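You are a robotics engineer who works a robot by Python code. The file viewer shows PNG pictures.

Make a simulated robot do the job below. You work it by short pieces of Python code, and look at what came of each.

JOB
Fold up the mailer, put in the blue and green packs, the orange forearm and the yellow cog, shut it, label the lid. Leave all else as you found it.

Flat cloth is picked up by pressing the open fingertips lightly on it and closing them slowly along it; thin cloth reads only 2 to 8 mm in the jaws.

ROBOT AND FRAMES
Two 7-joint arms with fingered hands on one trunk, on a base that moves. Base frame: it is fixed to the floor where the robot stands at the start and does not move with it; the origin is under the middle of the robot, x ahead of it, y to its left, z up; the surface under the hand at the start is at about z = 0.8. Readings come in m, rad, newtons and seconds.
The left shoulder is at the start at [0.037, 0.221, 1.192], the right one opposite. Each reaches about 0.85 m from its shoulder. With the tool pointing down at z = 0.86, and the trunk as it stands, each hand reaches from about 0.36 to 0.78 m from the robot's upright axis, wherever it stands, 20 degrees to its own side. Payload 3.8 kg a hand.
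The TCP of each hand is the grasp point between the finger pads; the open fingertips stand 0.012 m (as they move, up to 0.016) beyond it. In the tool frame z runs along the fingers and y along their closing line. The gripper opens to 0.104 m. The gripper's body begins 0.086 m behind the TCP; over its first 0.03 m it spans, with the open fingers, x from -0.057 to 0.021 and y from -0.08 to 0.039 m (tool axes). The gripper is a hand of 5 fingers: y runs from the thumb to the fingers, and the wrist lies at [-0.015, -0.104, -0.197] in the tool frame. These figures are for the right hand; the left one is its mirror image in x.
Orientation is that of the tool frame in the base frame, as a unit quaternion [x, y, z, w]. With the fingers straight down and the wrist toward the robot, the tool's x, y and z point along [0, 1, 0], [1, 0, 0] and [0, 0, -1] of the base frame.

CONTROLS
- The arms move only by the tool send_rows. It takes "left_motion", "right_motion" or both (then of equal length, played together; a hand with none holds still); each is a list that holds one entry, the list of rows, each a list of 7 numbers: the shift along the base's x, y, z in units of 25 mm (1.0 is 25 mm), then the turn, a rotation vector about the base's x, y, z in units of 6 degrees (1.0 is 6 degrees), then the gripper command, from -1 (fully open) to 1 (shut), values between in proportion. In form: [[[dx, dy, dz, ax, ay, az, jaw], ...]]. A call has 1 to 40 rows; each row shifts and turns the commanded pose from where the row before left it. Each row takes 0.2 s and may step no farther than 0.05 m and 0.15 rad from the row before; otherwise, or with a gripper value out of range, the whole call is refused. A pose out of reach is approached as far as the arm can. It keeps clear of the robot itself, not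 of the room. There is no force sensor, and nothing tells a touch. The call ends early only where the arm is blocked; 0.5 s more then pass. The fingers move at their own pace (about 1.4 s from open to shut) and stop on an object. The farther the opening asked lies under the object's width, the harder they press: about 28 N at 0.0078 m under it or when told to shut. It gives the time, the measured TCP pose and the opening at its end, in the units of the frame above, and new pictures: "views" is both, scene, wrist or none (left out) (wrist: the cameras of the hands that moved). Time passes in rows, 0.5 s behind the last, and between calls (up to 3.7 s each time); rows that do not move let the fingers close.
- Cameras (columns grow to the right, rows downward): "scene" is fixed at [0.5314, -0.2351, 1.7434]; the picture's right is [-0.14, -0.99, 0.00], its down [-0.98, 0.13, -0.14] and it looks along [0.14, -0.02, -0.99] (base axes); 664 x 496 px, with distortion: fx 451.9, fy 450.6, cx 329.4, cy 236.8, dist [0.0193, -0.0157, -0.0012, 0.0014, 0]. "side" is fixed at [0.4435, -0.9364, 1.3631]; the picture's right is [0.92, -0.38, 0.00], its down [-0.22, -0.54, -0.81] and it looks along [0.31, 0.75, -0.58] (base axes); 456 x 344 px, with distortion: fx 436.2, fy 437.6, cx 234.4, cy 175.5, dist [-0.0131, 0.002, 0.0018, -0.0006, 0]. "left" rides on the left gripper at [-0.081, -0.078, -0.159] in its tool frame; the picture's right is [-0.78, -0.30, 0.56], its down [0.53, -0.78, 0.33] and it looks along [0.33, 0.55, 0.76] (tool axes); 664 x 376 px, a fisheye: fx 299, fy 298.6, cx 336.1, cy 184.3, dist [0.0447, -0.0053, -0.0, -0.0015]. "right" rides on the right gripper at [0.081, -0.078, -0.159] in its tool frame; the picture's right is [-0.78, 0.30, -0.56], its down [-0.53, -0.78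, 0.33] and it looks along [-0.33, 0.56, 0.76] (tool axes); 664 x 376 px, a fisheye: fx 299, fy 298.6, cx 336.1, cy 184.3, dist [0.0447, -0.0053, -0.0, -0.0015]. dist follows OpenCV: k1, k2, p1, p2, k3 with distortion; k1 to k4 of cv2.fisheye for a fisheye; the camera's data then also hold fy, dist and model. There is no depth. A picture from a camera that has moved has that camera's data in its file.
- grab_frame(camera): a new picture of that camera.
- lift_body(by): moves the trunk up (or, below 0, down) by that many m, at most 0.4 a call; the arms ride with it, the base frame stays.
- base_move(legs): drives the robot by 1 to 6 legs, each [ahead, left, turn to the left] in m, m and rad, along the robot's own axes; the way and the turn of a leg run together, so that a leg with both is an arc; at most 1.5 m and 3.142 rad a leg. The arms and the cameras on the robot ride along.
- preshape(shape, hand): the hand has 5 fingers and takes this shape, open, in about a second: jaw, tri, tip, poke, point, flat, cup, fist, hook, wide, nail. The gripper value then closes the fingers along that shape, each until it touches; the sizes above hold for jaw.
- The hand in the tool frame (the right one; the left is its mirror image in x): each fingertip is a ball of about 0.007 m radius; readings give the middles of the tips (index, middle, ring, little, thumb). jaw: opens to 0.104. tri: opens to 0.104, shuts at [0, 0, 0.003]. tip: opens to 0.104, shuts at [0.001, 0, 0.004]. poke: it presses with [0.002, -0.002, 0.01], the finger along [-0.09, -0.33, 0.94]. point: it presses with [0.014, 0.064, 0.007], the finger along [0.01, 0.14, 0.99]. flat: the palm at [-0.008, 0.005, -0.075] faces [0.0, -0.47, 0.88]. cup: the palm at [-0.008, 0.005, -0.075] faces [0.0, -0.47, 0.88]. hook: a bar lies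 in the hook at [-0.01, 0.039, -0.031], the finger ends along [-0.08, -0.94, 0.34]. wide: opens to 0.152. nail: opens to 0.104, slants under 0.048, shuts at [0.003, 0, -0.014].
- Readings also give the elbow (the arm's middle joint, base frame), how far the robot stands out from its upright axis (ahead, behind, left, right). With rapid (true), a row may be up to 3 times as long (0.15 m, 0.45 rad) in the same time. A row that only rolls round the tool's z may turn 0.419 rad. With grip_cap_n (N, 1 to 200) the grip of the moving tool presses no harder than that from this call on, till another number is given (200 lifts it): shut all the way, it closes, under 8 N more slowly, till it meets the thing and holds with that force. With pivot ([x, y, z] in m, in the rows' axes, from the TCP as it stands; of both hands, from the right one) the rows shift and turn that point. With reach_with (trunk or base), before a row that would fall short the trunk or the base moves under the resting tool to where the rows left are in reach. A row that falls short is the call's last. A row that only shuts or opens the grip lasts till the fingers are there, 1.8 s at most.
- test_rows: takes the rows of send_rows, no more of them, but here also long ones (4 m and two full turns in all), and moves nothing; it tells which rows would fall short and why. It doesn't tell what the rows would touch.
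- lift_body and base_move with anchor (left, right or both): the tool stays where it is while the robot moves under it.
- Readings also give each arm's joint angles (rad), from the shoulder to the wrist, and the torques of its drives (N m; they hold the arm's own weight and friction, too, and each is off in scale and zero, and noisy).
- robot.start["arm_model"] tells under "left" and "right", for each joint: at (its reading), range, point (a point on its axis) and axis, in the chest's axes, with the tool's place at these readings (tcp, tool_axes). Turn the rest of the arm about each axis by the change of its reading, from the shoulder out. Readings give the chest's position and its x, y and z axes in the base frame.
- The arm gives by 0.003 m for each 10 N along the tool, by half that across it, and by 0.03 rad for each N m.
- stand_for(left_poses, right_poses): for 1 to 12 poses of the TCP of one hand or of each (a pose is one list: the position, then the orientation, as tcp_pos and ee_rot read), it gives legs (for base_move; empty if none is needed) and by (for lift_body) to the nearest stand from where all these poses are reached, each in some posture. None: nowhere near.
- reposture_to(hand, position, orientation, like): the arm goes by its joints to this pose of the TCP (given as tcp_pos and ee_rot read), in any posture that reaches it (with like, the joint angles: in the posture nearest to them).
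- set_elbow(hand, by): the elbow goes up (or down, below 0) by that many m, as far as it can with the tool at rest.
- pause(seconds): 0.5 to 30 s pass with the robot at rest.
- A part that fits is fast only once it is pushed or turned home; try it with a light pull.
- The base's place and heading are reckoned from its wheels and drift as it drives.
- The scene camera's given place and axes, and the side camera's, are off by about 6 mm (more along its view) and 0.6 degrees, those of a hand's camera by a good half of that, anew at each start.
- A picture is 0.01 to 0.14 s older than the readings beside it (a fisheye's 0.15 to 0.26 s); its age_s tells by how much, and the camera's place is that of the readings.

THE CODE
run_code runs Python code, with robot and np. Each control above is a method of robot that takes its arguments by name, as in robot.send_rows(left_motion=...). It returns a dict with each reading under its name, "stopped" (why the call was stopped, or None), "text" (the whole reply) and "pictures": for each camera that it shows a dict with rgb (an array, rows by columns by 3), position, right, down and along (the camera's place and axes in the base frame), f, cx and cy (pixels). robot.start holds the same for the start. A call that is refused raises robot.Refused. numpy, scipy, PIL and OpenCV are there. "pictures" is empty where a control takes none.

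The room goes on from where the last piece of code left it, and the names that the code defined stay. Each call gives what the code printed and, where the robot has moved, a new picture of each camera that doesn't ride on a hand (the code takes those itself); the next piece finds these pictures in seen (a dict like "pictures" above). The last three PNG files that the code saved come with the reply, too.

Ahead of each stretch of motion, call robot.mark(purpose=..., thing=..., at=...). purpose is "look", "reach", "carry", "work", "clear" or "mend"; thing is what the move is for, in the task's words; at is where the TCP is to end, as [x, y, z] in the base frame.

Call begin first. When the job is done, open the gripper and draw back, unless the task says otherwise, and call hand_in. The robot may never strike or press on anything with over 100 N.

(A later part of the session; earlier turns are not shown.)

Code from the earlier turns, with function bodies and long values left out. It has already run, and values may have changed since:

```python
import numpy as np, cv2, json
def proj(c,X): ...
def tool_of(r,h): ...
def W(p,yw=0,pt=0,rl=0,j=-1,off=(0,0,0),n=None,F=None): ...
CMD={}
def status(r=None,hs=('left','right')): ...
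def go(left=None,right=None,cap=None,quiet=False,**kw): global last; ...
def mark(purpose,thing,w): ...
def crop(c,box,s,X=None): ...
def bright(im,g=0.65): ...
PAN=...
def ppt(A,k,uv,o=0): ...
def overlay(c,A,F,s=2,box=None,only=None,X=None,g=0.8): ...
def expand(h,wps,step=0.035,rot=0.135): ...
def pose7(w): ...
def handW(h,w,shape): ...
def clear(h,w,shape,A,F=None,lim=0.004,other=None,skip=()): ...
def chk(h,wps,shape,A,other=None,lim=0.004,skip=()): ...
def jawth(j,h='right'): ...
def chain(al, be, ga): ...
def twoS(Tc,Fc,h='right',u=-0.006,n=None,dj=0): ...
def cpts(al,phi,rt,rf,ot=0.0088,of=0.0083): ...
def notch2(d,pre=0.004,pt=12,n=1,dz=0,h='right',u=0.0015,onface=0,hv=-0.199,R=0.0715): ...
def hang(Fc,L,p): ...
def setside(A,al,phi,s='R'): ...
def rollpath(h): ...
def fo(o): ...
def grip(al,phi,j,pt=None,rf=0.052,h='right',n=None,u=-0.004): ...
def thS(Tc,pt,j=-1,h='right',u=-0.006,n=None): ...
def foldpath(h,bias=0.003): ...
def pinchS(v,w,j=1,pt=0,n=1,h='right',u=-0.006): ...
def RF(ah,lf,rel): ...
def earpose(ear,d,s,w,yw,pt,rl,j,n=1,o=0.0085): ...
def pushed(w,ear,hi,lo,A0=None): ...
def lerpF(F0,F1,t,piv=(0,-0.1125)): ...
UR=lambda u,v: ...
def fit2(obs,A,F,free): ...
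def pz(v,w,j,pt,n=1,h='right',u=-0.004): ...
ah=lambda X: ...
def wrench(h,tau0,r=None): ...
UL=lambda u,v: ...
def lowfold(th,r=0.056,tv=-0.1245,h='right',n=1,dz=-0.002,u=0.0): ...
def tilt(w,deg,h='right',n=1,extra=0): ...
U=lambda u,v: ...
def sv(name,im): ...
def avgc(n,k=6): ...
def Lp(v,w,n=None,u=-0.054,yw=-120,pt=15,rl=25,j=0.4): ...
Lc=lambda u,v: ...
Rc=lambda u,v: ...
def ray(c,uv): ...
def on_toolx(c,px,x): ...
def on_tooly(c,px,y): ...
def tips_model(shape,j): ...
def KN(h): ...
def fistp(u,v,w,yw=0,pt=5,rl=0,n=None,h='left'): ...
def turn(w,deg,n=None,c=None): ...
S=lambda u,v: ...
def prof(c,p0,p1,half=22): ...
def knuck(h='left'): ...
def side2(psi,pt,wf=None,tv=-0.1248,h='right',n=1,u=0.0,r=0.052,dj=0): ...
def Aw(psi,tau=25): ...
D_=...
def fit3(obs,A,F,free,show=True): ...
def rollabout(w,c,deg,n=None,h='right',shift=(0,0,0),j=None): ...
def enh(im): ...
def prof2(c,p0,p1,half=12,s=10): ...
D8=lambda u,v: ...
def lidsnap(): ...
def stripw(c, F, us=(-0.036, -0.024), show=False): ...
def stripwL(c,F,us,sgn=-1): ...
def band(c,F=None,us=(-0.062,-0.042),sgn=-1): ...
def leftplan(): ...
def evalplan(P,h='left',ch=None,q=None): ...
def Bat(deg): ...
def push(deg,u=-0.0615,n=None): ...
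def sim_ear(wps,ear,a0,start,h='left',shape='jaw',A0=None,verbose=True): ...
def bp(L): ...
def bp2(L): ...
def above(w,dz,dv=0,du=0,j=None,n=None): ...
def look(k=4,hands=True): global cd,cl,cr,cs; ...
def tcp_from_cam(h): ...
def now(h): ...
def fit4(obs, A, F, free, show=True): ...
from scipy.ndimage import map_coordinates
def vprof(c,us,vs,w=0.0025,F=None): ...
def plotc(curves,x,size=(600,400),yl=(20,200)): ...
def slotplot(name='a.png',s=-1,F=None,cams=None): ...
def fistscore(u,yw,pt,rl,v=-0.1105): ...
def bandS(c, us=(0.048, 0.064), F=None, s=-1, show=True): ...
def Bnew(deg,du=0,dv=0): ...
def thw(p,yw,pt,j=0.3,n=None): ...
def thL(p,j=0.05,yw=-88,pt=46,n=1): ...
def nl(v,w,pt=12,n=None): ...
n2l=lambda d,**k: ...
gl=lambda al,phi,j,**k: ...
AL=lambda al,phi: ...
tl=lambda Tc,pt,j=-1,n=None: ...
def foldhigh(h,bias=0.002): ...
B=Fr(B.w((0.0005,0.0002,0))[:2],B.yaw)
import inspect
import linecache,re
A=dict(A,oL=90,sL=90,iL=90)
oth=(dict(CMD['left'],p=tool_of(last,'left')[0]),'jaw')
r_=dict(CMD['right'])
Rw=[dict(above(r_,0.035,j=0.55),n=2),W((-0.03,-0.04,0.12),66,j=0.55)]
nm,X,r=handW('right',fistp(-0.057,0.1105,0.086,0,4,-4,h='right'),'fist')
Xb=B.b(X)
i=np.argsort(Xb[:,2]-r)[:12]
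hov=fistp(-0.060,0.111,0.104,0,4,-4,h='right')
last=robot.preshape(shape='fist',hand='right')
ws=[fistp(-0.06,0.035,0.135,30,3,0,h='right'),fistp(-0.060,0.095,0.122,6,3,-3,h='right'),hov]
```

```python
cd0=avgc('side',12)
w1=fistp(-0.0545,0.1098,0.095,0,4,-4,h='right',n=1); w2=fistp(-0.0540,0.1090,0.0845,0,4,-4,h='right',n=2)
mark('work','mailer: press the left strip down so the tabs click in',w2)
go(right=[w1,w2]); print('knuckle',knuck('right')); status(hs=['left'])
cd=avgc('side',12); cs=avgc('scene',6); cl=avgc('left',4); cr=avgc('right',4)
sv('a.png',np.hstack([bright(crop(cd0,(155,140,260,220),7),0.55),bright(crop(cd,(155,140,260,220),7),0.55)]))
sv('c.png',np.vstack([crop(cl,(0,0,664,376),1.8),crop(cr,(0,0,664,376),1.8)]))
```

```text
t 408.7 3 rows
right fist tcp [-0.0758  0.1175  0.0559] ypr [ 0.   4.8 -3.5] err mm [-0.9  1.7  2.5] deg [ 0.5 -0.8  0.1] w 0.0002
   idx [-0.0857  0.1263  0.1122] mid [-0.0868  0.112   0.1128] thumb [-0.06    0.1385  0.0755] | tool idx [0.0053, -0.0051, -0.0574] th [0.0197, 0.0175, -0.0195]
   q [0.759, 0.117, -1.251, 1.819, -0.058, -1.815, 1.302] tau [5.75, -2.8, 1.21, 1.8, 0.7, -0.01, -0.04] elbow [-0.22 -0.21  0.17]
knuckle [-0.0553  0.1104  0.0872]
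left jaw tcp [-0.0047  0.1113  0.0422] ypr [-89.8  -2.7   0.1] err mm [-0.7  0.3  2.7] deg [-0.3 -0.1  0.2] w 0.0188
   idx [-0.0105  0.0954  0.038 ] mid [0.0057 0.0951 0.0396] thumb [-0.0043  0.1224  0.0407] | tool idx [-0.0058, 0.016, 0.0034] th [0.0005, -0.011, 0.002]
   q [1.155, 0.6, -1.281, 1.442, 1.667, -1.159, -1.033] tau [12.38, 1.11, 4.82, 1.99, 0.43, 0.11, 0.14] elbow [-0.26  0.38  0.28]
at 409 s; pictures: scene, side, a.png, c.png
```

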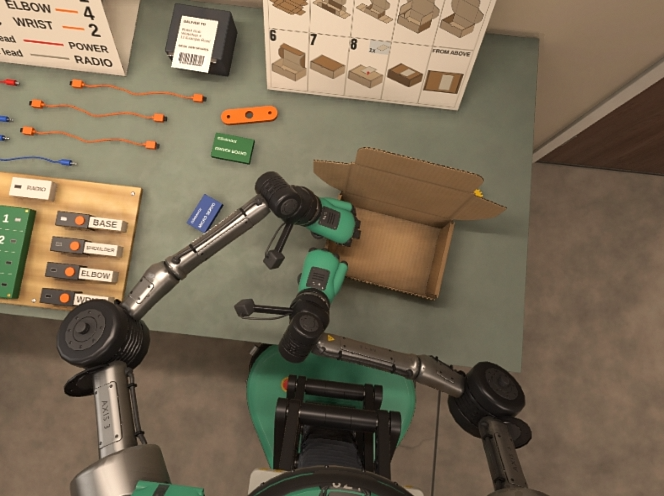

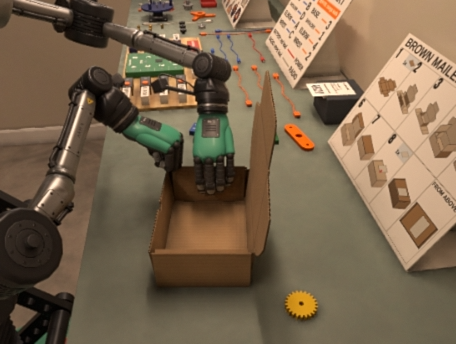

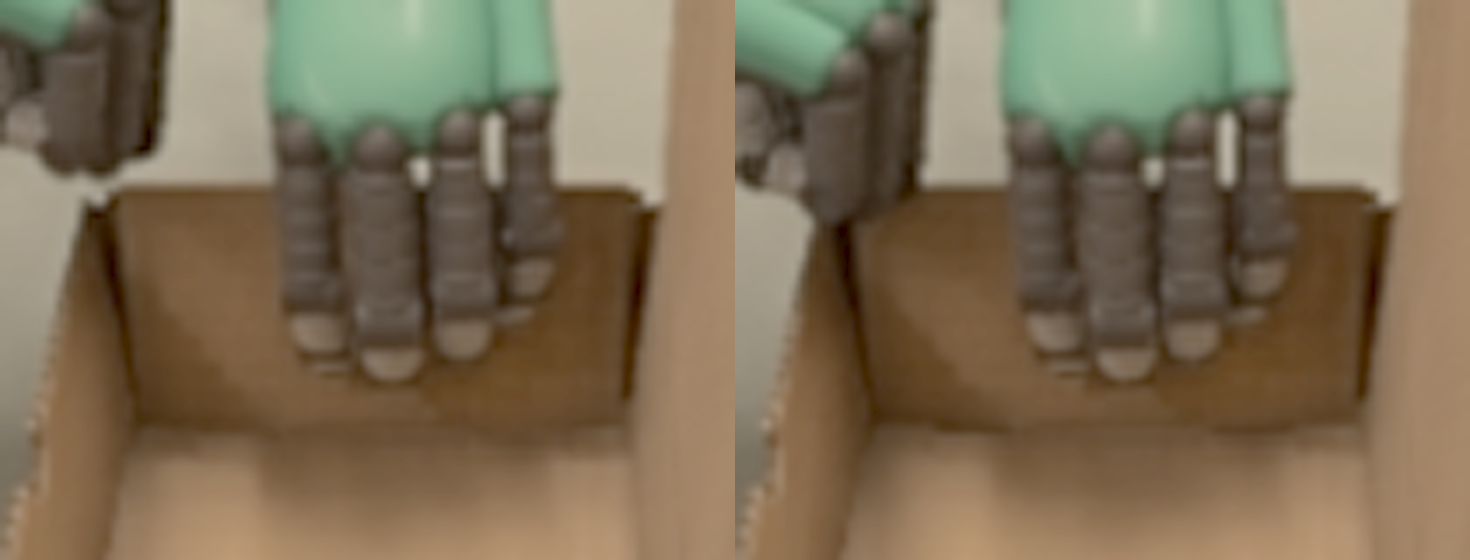

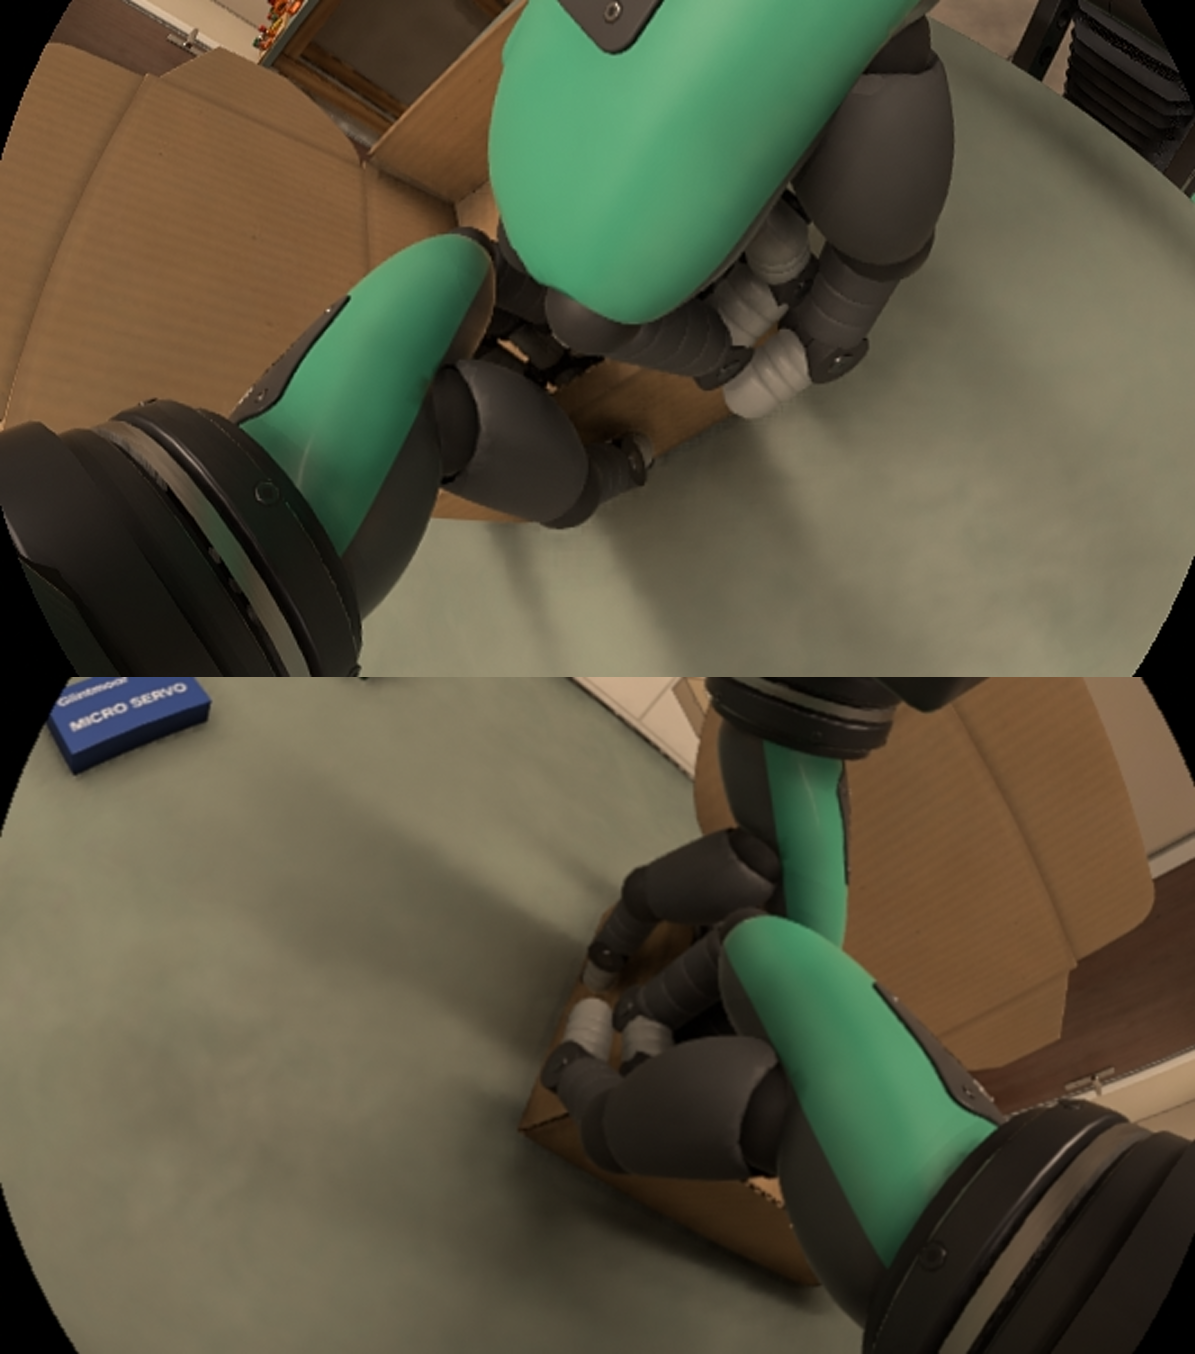

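```python
def tabv(c,F=None):
    F=F or B; vs=np.arange(0.085,0.125,0.0002); out=[]
    for us in ((-0.047,-0.032),(0.032,0.047),(-0.012,0.012)):
        U,V=np.meshgrid(np.linspace(*us,15),vs); X=np.stack([U.ravel(),V.ravel(),np.full(U.size,0.0025)],1); uv=proj(c,F.w(X))
        out.append(map_coordinates(c['rgb'][:,:,0].astype(float),[uv[:,1],uv[:,0]],order=3).reshape(U.shape).mean(1))
    return vs*1000,out
xv,p0=tabv(cd)
w3=fistp(-0.0540,0.1090,0.0885,0,4,-4,h='right',n=2)
go([pz(-0.1115,0.0360,1,-3,h='left',n=4)],[w3],cap=22); print('knuckle',knuck('right'))
cd1=cd; cd=avgc('side',12); xv,p1=tabv(cd)
sv('a.png',np.hstack([bright(crop(cd1,(155,140,260,220),7),0.55),bright(crop(cd,(155,140,260,220),7),0.55)]))
sv('b.png',np.hstack([plotc([(p0[k],(0,0,255)),(p1[k],(255,0,0))],xv,yl=(40,160)) for k in range(3)]))
```

```text
t 409.8 4 rows
left jaw tcp [-0.0038  0.1126  0.04  ] ypr [-89.9  -2.9   0. ] err mm [0.2 1.3 0. ] deg [-0.1 -0.   0.1] w 0.0171
   idx [-0.0093  0.0989  0.036 ] mid [0.0064 0.0975 0.0368] thumb [-0.0034  0.1207  0.0396] | tool idx [-0.0056, 0.0139, 0.0033] th [0.0004, -0.008, 0.0008]
   q [1.155, 0.602, -1.281, 1.44, 1.667, -1.162, -1.037] tau [13.66, -0.47, 6.04, 1.99, 0.65, 0.73, 0.07] elbow [-0.26  0.38  0.28]
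right fist tcp [-0.0761  0.1159  0.0559] ypr [ 0.   4.6 -3.7] err mm [-1.2  0.  -1.5] deg [ 0.3 -0.6  0.1] w 0.0002
   idx [-0.0858  0.1248  0.1123] mid [-0.0876  0.11    0.1138] thumb [-0.0603  0.1369  0.0754] | tool idx [0.0053, -0.0051, -0.0574] th [0.0197, 0.0175, -0.0195]
   q [0.759, 0.119, -1.248, 1.82, -0.054, -1.819, 1.3] tau [8.22, -6.14, 2.91, 2.88, -0.07, 0.32, -0.05] elbow [-0.22 -0.21  0.17]
knuckle [-0.0555  0.1089  0.0872]
at 410 s; pictures: scene, side, a.png, b.png
```

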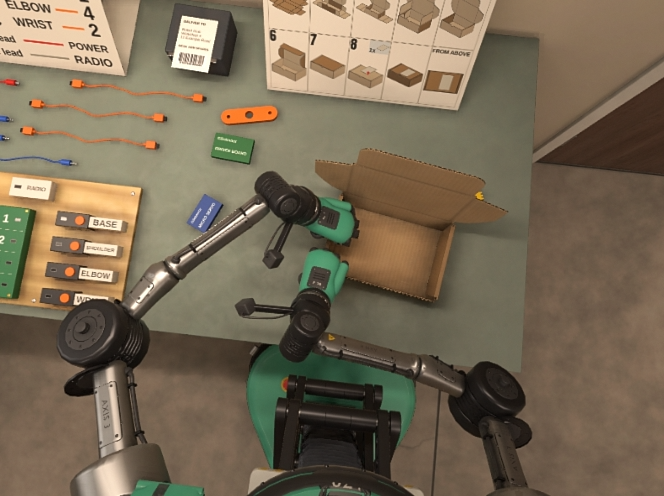

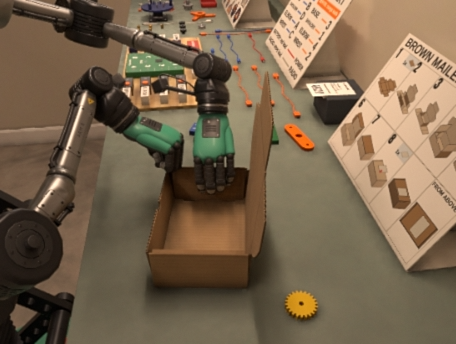

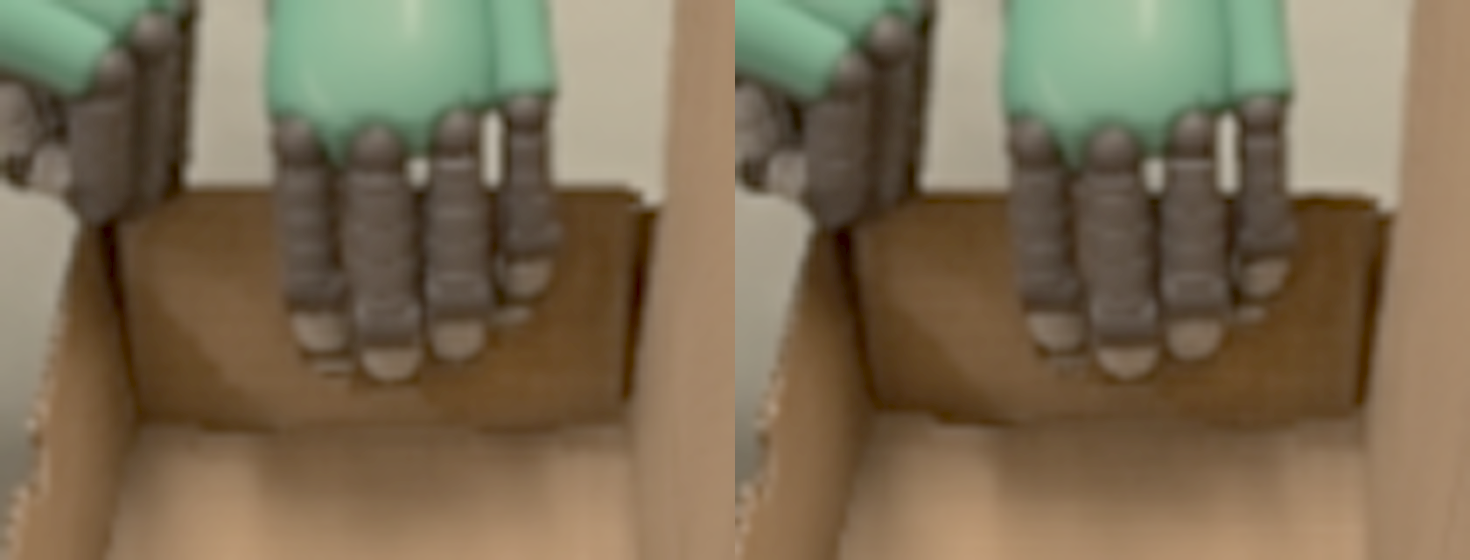

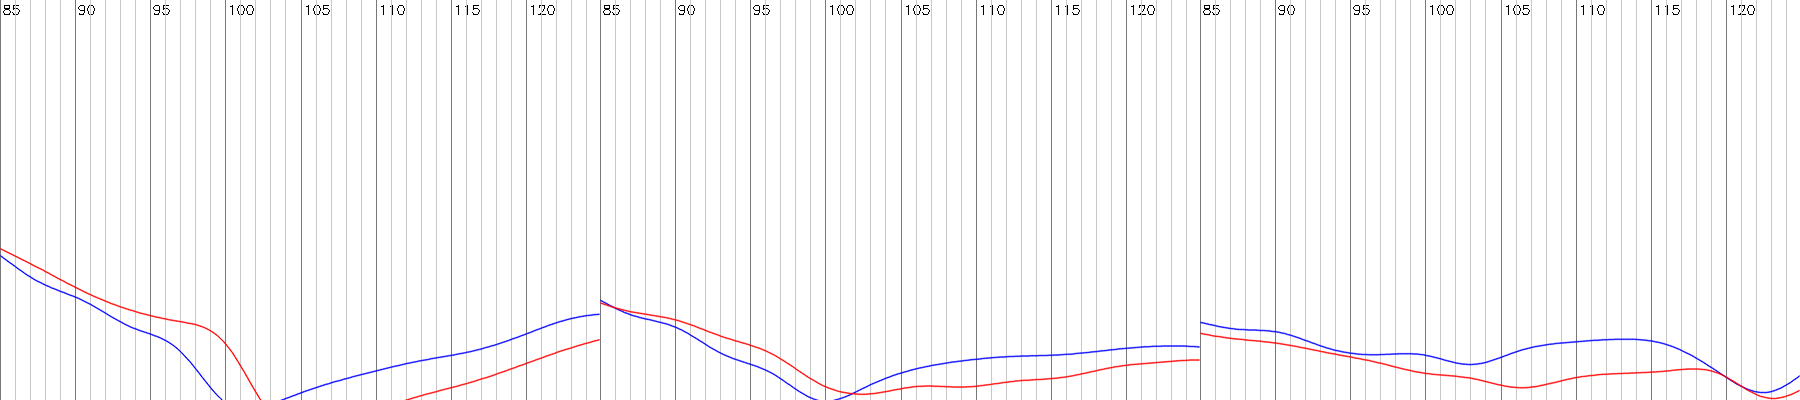

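```python
cs=avgc('scene',12); cd=avgc('side',24); cl=avgc('left',6); cr=avgc('right',4)
sv('a.png',bright(crop(cs,(230,110,530,330),4),0.8)); sv('b.png',bright(crop(cd,(110,60,320,300),4.5),0.8))
sv('c.png',bright(crop(cd,(160,160,255,215),14),0.5))
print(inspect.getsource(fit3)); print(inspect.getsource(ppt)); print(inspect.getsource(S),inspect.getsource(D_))
for k,v in PAN.items(): print(k,v[0],np.round(v[1],4),np.round(v[2],4),np.round(v[3],4).tolist())
```

```text
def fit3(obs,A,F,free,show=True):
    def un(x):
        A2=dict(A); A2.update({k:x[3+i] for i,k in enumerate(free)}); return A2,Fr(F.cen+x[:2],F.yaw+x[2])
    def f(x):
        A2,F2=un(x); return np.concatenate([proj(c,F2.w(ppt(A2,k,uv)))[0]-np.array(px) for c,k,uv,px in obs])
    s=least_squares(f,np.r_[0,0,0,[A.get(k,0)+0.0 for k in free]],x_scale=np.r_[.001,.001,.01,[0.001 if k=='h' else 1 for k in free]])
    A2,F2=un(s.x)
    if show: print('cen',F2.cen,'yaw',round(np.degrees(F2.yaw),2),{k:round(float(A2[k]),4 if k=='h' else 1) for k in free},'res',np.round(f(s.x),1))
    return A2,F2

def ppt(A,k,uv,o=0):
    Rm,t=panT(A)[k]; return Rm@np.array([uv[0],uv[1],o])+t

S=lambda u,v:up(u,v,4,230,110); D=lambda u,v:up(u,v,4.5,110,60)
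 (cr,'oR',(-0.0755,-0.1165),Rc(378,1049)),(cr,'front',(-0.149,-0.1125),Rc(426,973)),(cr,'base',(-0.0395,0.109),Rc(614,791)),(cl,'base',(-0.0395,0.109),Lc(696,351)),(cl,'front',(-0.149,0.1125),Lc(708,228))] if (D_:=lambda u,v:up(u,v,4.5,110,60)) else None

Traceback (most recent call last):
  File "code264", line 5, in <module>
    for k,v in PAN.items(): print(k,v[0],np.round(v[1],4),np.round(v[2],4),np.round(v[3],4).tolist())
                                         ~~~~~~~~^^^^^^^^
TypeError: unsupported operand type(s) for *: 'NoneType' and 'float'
at 410 s; pictures: a.png, b.png, c.png
```

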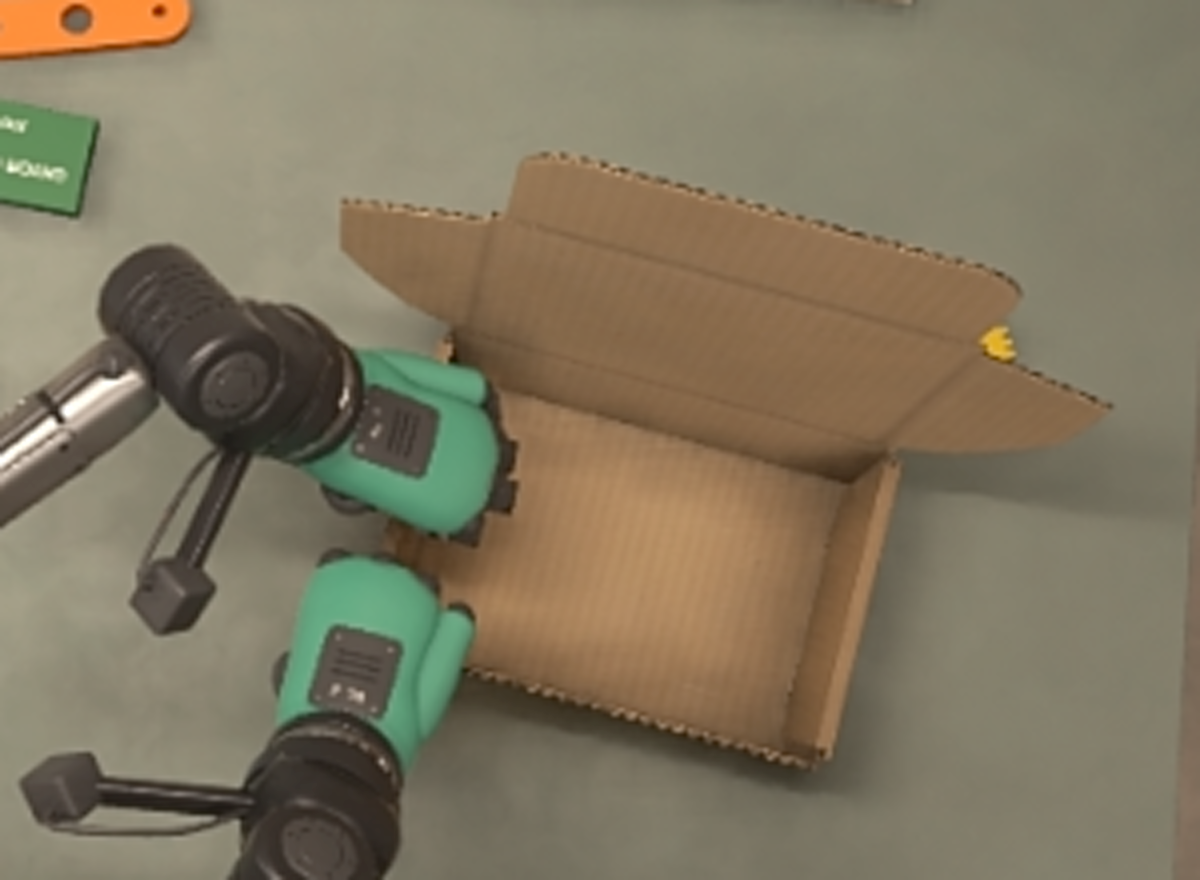

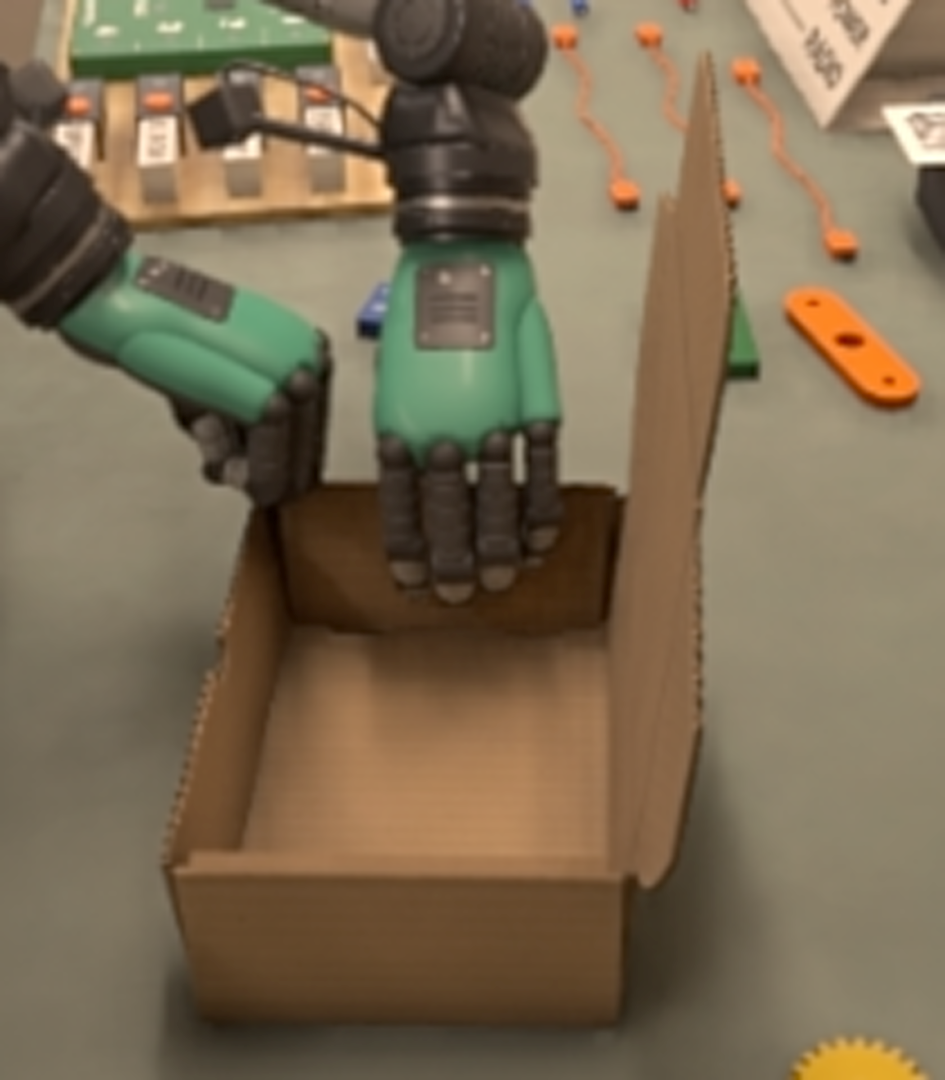

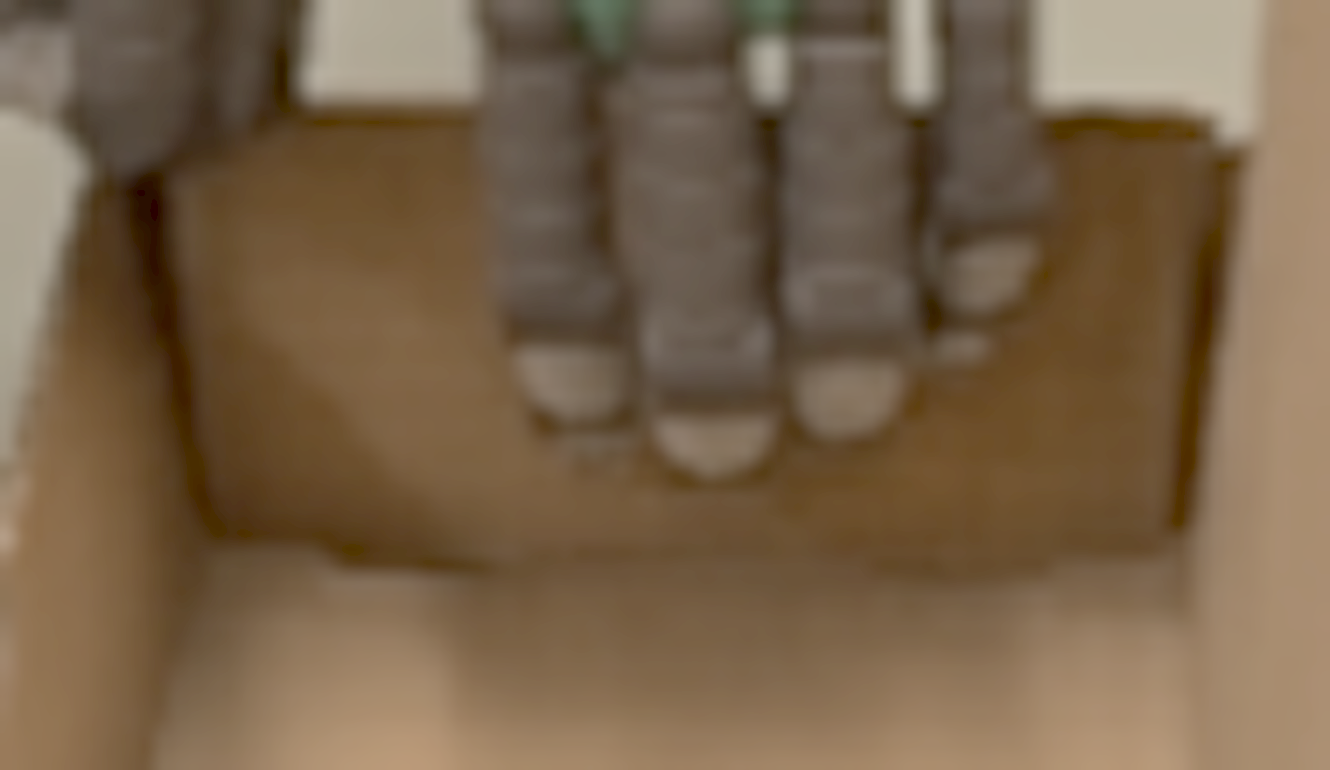

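```python
for k,v in PAN.items(): print(k,v[0],v[1],v[2],np.round(v[3],4).tolist())
sv('a.png',overlay(cs,A,B,1)) if False else None
```

```text
base None None None [[0.0737, 0.1165], [0.0737, -0.1165], [-0.0737, -0.1165], [-0.0737, 0.1165]]
front base (-0.0737, 0) (0, 1) [[-0.0737, 0.1125], [-0.149, 0.1125], [-0.149, 0.01], [-0.138, 0.0], [-0.149, -0.01], [-0.149, -0.1125], [-0.0737, -0.1125]]
back base (0.0737, 0) (0, -1) [[0.0737, 0.1125], [0.148, 0.1125], [0.148, -0.1125], [0.0737, -0.1125]]
lid back (0.148, 0) (0, -1) [[0.148, 0.1045], [0.293, 0.1045], [0.293, -0.1045], [0.148, -0.1045]]
tuck lid (0.293, 0) (0, -1) [[0.293, 0.1], [0.343, 0.1], [0.357, 0.094], [0.363, 0.08], [0.363, -0.08], [0.357, -0.094], [0.343, -0.1], [0.293, -0.1]]
efL front (0, 0.1125) (1, 0) [[-0.0775, 0.1125], [-0.0775, 0.178], [-0.081, 0.182], [-0.131, 0.182], [-0.1435, 0.157], [-0.147, 0.1125]]
ebL back (0, 0.1125) (1, 0) [[0.0775, 0.1125], [0.0775, 0.178], [0.081, 0.182], [0.131, 0.182], [0.1435, 0.157], [0.147, 0.1125]]
dL lid (0, 0.1045) (1, 0) [[0.1525, 0.1045], [0.154, 0.115], [0.16, 0.128], [0.178, 0.148], [0.212, 0.17], [0.2645, 0.17], [0.286, 0.1045]]
oL base (0, 0.1165) (1, 0) [[0.0755, 0.1165], [0.0755, 0.191], [-0.0755, 0.191], [-0.0755, 0.1165]]
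sL oL (0, 0.191) (1, 0) [[0.0715, 0.191], [0.071, 0.199], [-0.071, 0.199], [-0.0715, 0.191]]
iL sL (0, 0.199) (1, 0) [[0.071, 0.199], [0.068, 0.2705], [0.052, 0.2705], [0.052, 0.2735], [0.027, 0.2735], [0.027, 0.2705], [-0.027, 0.2705], [-0.027, 0.2735], [-0.052, 0.2735], [-0.052, 0.2705], [-0.068, 0.2705], [-0.071, 0.199]]
efR front (0, -0.1125) (-1, 0) [[-0.0775, -0.1125], [-0.0775, -0.178], [-0.081, -0.182], [-0.131, -0.182], [-0.1435, -0.157], [-0.147, -0.1125]]
ebR back (0, -0.1125) (-1, 0) [[0.0775, -0.1125], [0.0775, -0.178], [0.081, -0.182], [0.131, -0.182], [0.1435, -0.157], [0.147, -0.1125]]
dR lid (0, -0.1045) (-1, 0) [[0.1525, -0.1045], [0.154, -0.115], [0.16, -0.128], [0.178, -0.148], [0.212, -0.17], [0.2645, -0.17], [0.286, -0.1045]]
oR base (0, -0.1165) (-1, 0) [[0.0755, -0.1165], [0.0755, -0.191], [-0.0755, -0.191], [-0.0755, -0.1165]]
sR oR (0, -0.191) (-1, 0) [[0.0715, -0.191], [0.071, -0.199], [-0.071, -0.199], [-0.0715, -0.191]]
iR sR (0, -0.199) (-1, 0) [[0.071, -0.199], [0.068, -0.2705], [0.052, -0.2705], [0.052, -0.2735], [0.027, -0.2735], [0.027, -0.2705], [-0.027, -0.2705], [-0.027, -0.2735], [-0.052, -0.2735], [-0.052, -0.2705], [-0.068, -0.2705], [-0.071, -0.199]]
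at 410 s; pictures: none, as the robot has not moved
```

```python
cs=avgc('scene',24)
obs=[(cs,'dL',(0.2645,0.17),S(342,201)),(cs,'dR',(0.2645,-0.17),S(1112,406)),(cs,'dL',(0.212,0.17),S(342,247)),(cs,'oR',(-0.0755,-0.191),S(831,757)),(cs,'oR',(0.0755,-0.191),S(901,462)),(cs,'oL',(0.0755,0.191),S(445,340)),
(cd,'oR',(-0.0755,-0.1165),D_(198,1018)),(cd,'oR',(0.0755,-0.1165),D_(620,1020)),(cd,'oR',(-0.0755,-0.191),D_(175,872)),(cd,'oR',(0.0755,-0.191),D_(627,878))]
A2,F2=fit3(obs,A,B,['back','lid']); print(B.b(F2.w((0,0.11,0))),B.b(F2.w((-0.055,0.11,0))),np.degrees(F2.yaw-B.yaw))
sv('a.png',np.hstack([bright(crop(cs,(320,230,360,265),18),0.5),overlay(cs,A2,F2,18,(320,230,360,265),only=['iL','oL'],g=0.5)]))
sv('b.png',overlay(cd,A2,F2,14,(160,160,255,215),only=['iL','base'],g=0.5))
sv('c.png',overlay(cd,A2,F2,4.5,(110,60,320,300),g=0.7))
```

```text
cen [ 0.6191 -0.3612] yaw -23.07 {'back': 83.5, 'lid': 0.8} res [-0.4 -0.  -0.1 -0.1 -0.4 -0.1 -0.2  0.5  0.3 -0.8 -1.  -1.2  0.3  0.7 -0.4  1.2  0.2  0.6 -1.   0.1]
[-0.0009  0.108   0.    ] [-0.0559  0.1091  0.    ] -1.0970340060872517
at 410 s; pictures: a.png, b.png, c.png
```

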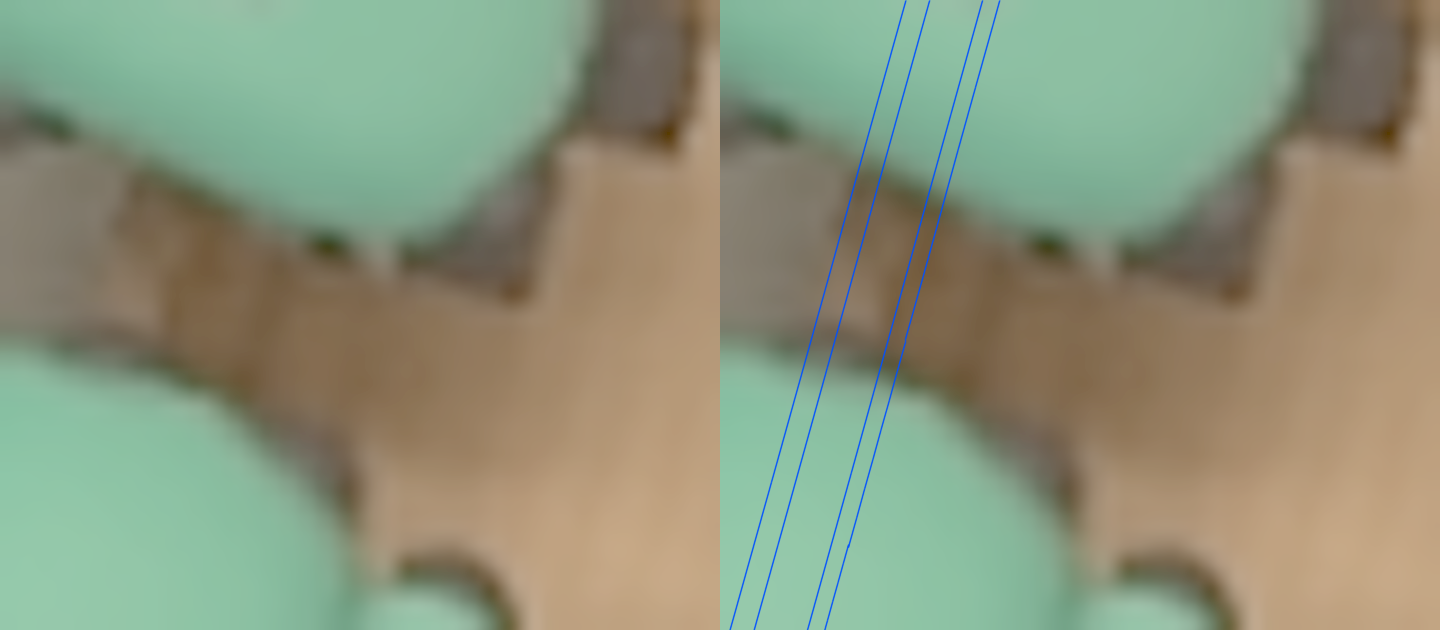

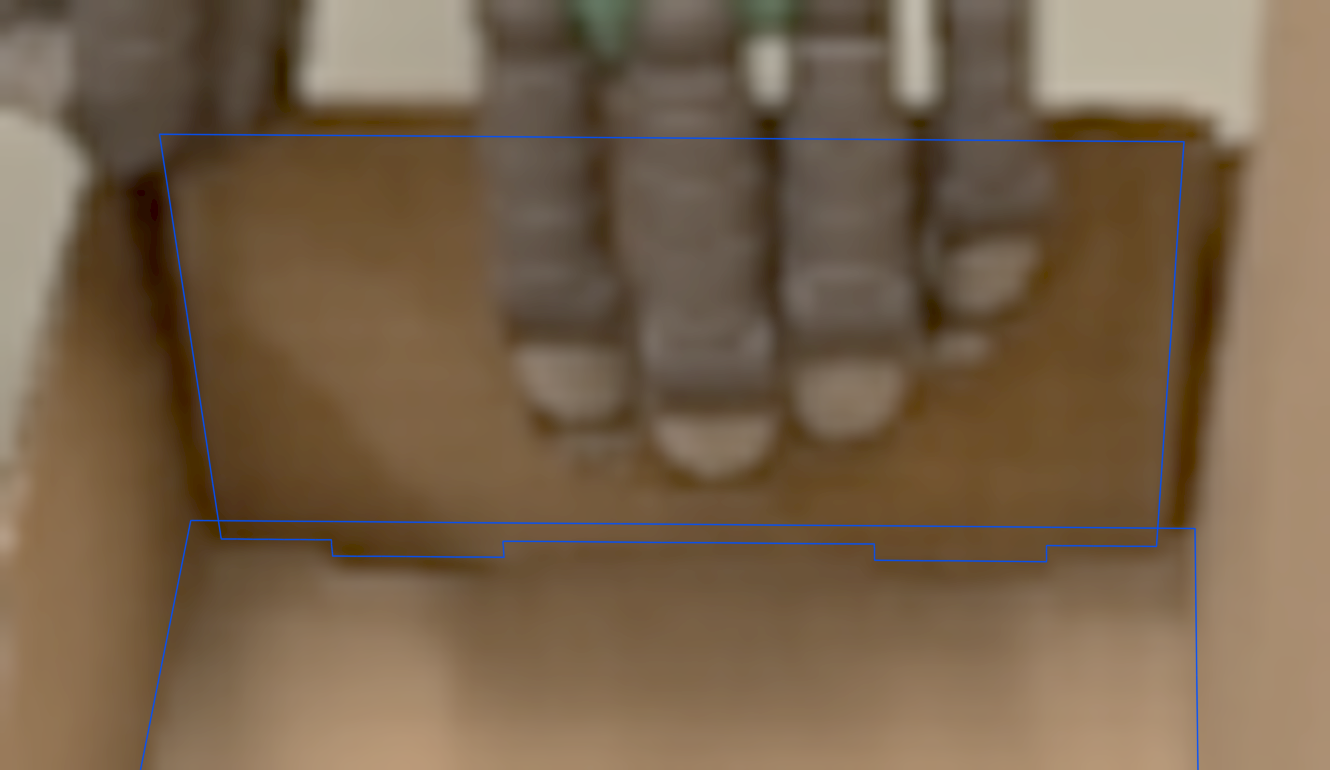

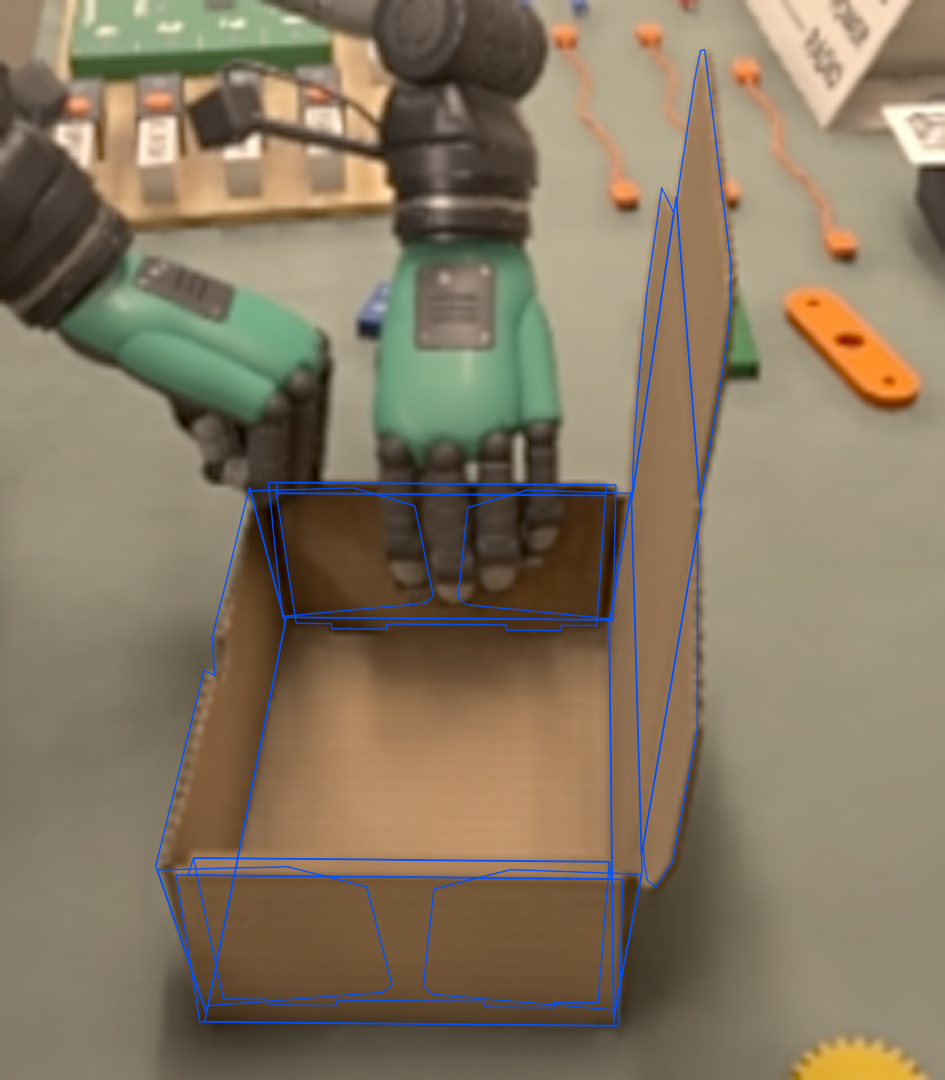

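```python
B=F2; A=A2
xv,p0=tabv(cd); cd1=cd; cs1=cs
w3=fistp(-0.0540,0.1100,0.0920,0,4,-4,h='right',n=2)
wl=dict(CMD['left'],n=4); wl['p']=wl['p']+B.R@np.array([0,0.0,0.0005])
go([wl],[w3],cap=28); print('knuckle',knuck('right'))
cd=avgc('side',20); cs=avgc('scene',20); xv,p1=tabv(cd)
sv('a.png',np.vstack([bright(crop(cd1,(160,160,255,215),10),0.5),bright(crop(cd,(160,160,255,215),10),0.5)]))
sv('b.png',np.hstack([plotc([(p0[k],(0,0,255)),(p1[k],(255,0,0))],xv,yl=(10,90)) for k in range(3)]))
sv('c.png',np.hstack([bright(crop(cs1,(320,230,360,265),18),0.5),bright(crop(cs,(320,230,360,265),18),0.5)]))
```

```text
t 410.7 4 rows
left jaw tcp [-0.002   0.1125  0.0388] ypr [-89.1  -2.8  -0.1] err mm [ 1.2 -0.7 -1.7] deg [-0.2  0.1 -0.2] w 0.0145
   idx [-0.0073  0.0986  0.0348] mid [0.0076 0.0986 0.0363] thumb [-0.003   0.1169  0.0391] | tool idx [-0.0056, 0.0139, 0.0033] th [-0.001, -0.0045, -0.0001]
   q [1.154, 0.599, -1.283, 1.438, 1.667, -1.161, -1.037] tau [14.52, 1.64, 6.31, 1.37, 0.3, 0.25, 0.21] elbow [-0.27  0.38  0.28]
right fist tcp [-0.0762  0.1169  0.0572] ypr [ 0.2  4.1 -3.7] err mm [-1.3  0.1 -3.7] deg [ 0.3 -0.1  0.2] w 0.0002
   idx [-0.0855  0.1258  0.1136] mid [-0.0871  0.1118  0.1153] thumb [-0.0602  0.1379  0.0766] | tool idx [0.0053, -0.0051, -0.0574] th [0.0197, 0.0175, -0.0195]
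   q [0.759, 0.106, -1.241, 1.813, -0.054, -1.838, 1.304] tau [10.31, -5.62, 3.91, 3.71, -0.83, 0.2, -0.04] elbow [-0.22 -0.21  0.17]
knuckle [-0.0554  0.11    0.0883]
at 411 s; pictures: scene, side, a.png, b.png, c.png
```

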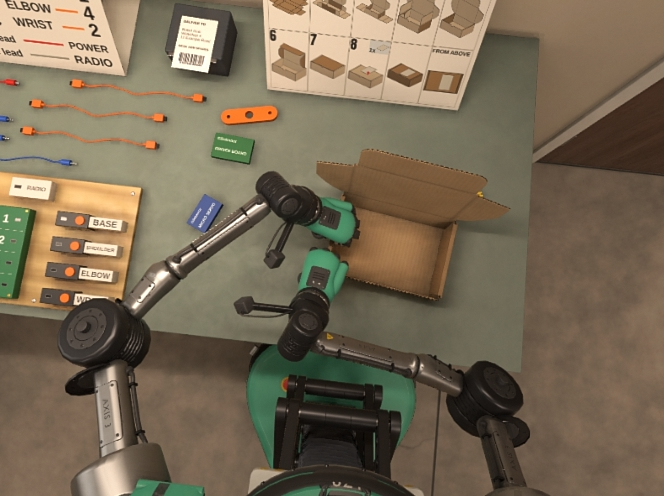

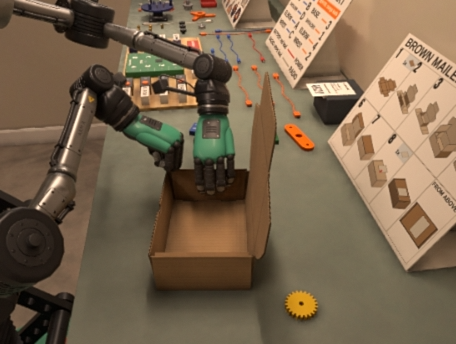

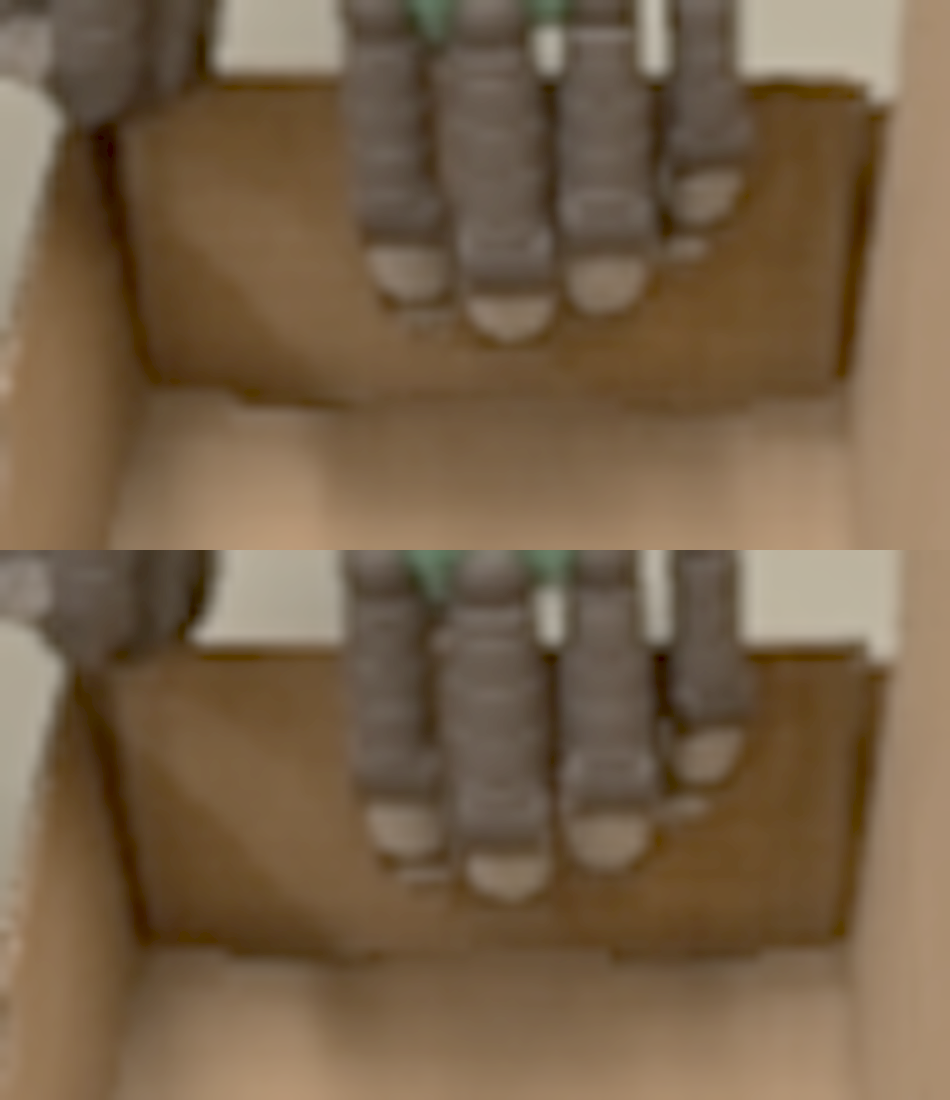

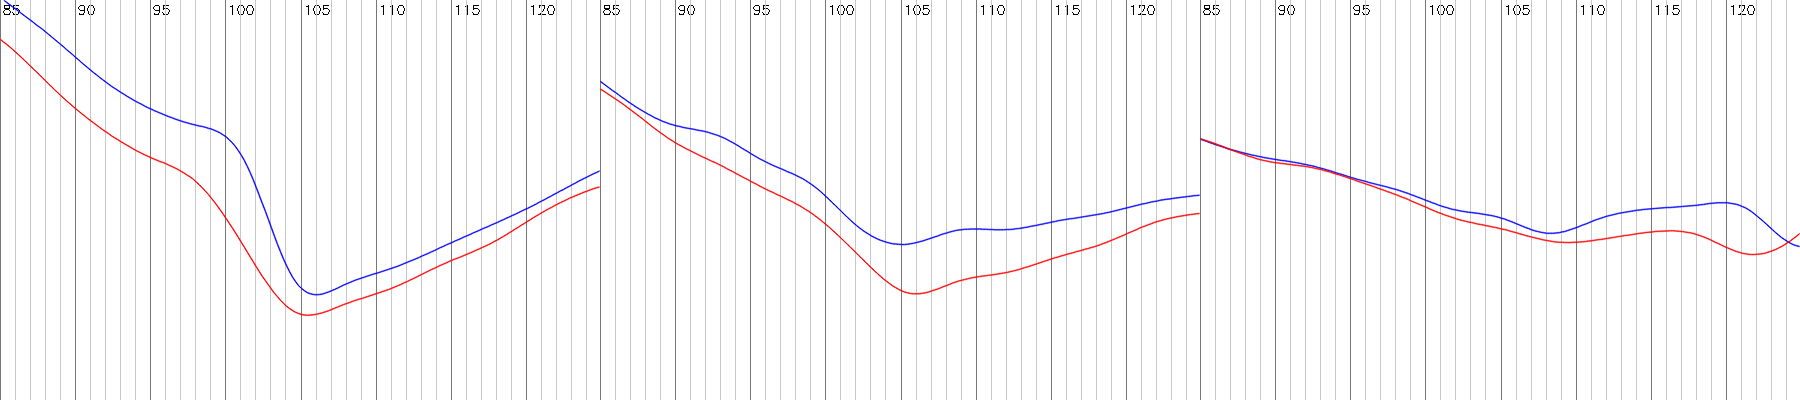

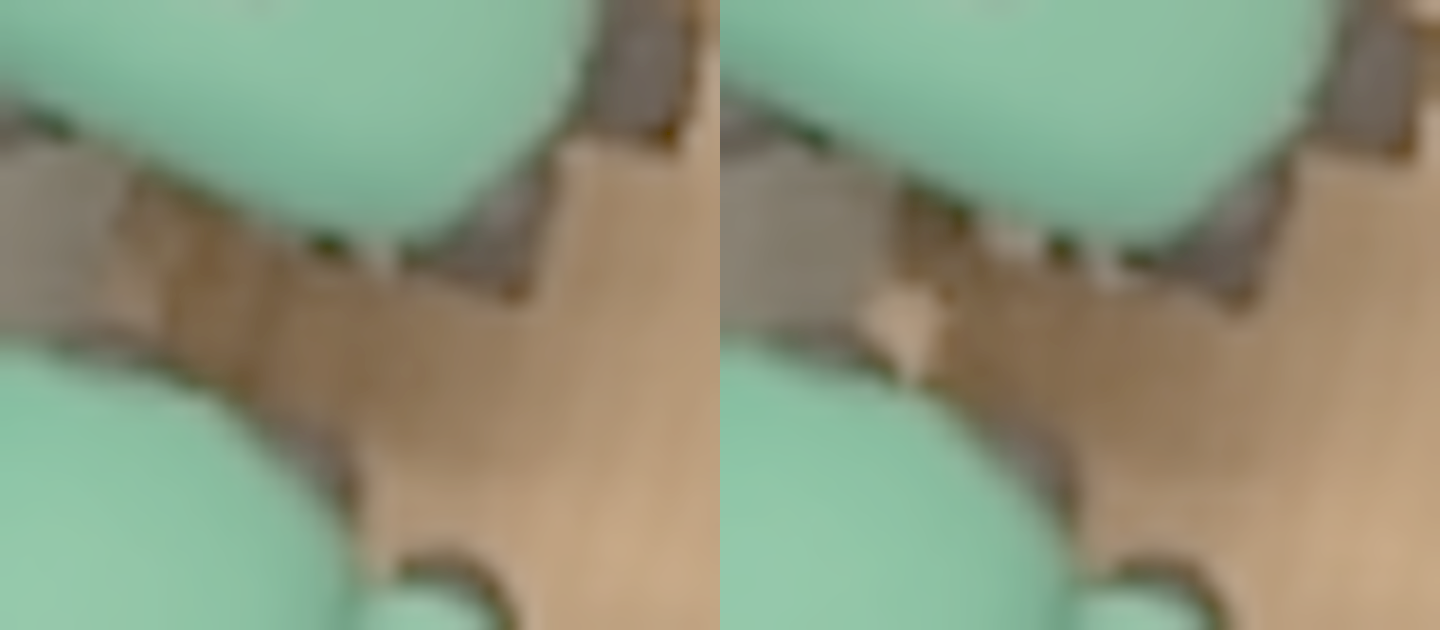

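```python
sv('a.png',bright(crop(cs,(230,110,530,330),4),0.8)); sv('b.png',bright(crop(cd,(110,60,320,300),4.5),0.8))
cl=avgc('left',4); cr=avgc('right',4); sv('c.png',np.vstack([crop(cl,(0,0,664,376),1.8),crop(cr,(0,0,664,376),1.8)]))
```

```text
at 411 s; pictures: a.png, b.png, c.png
```

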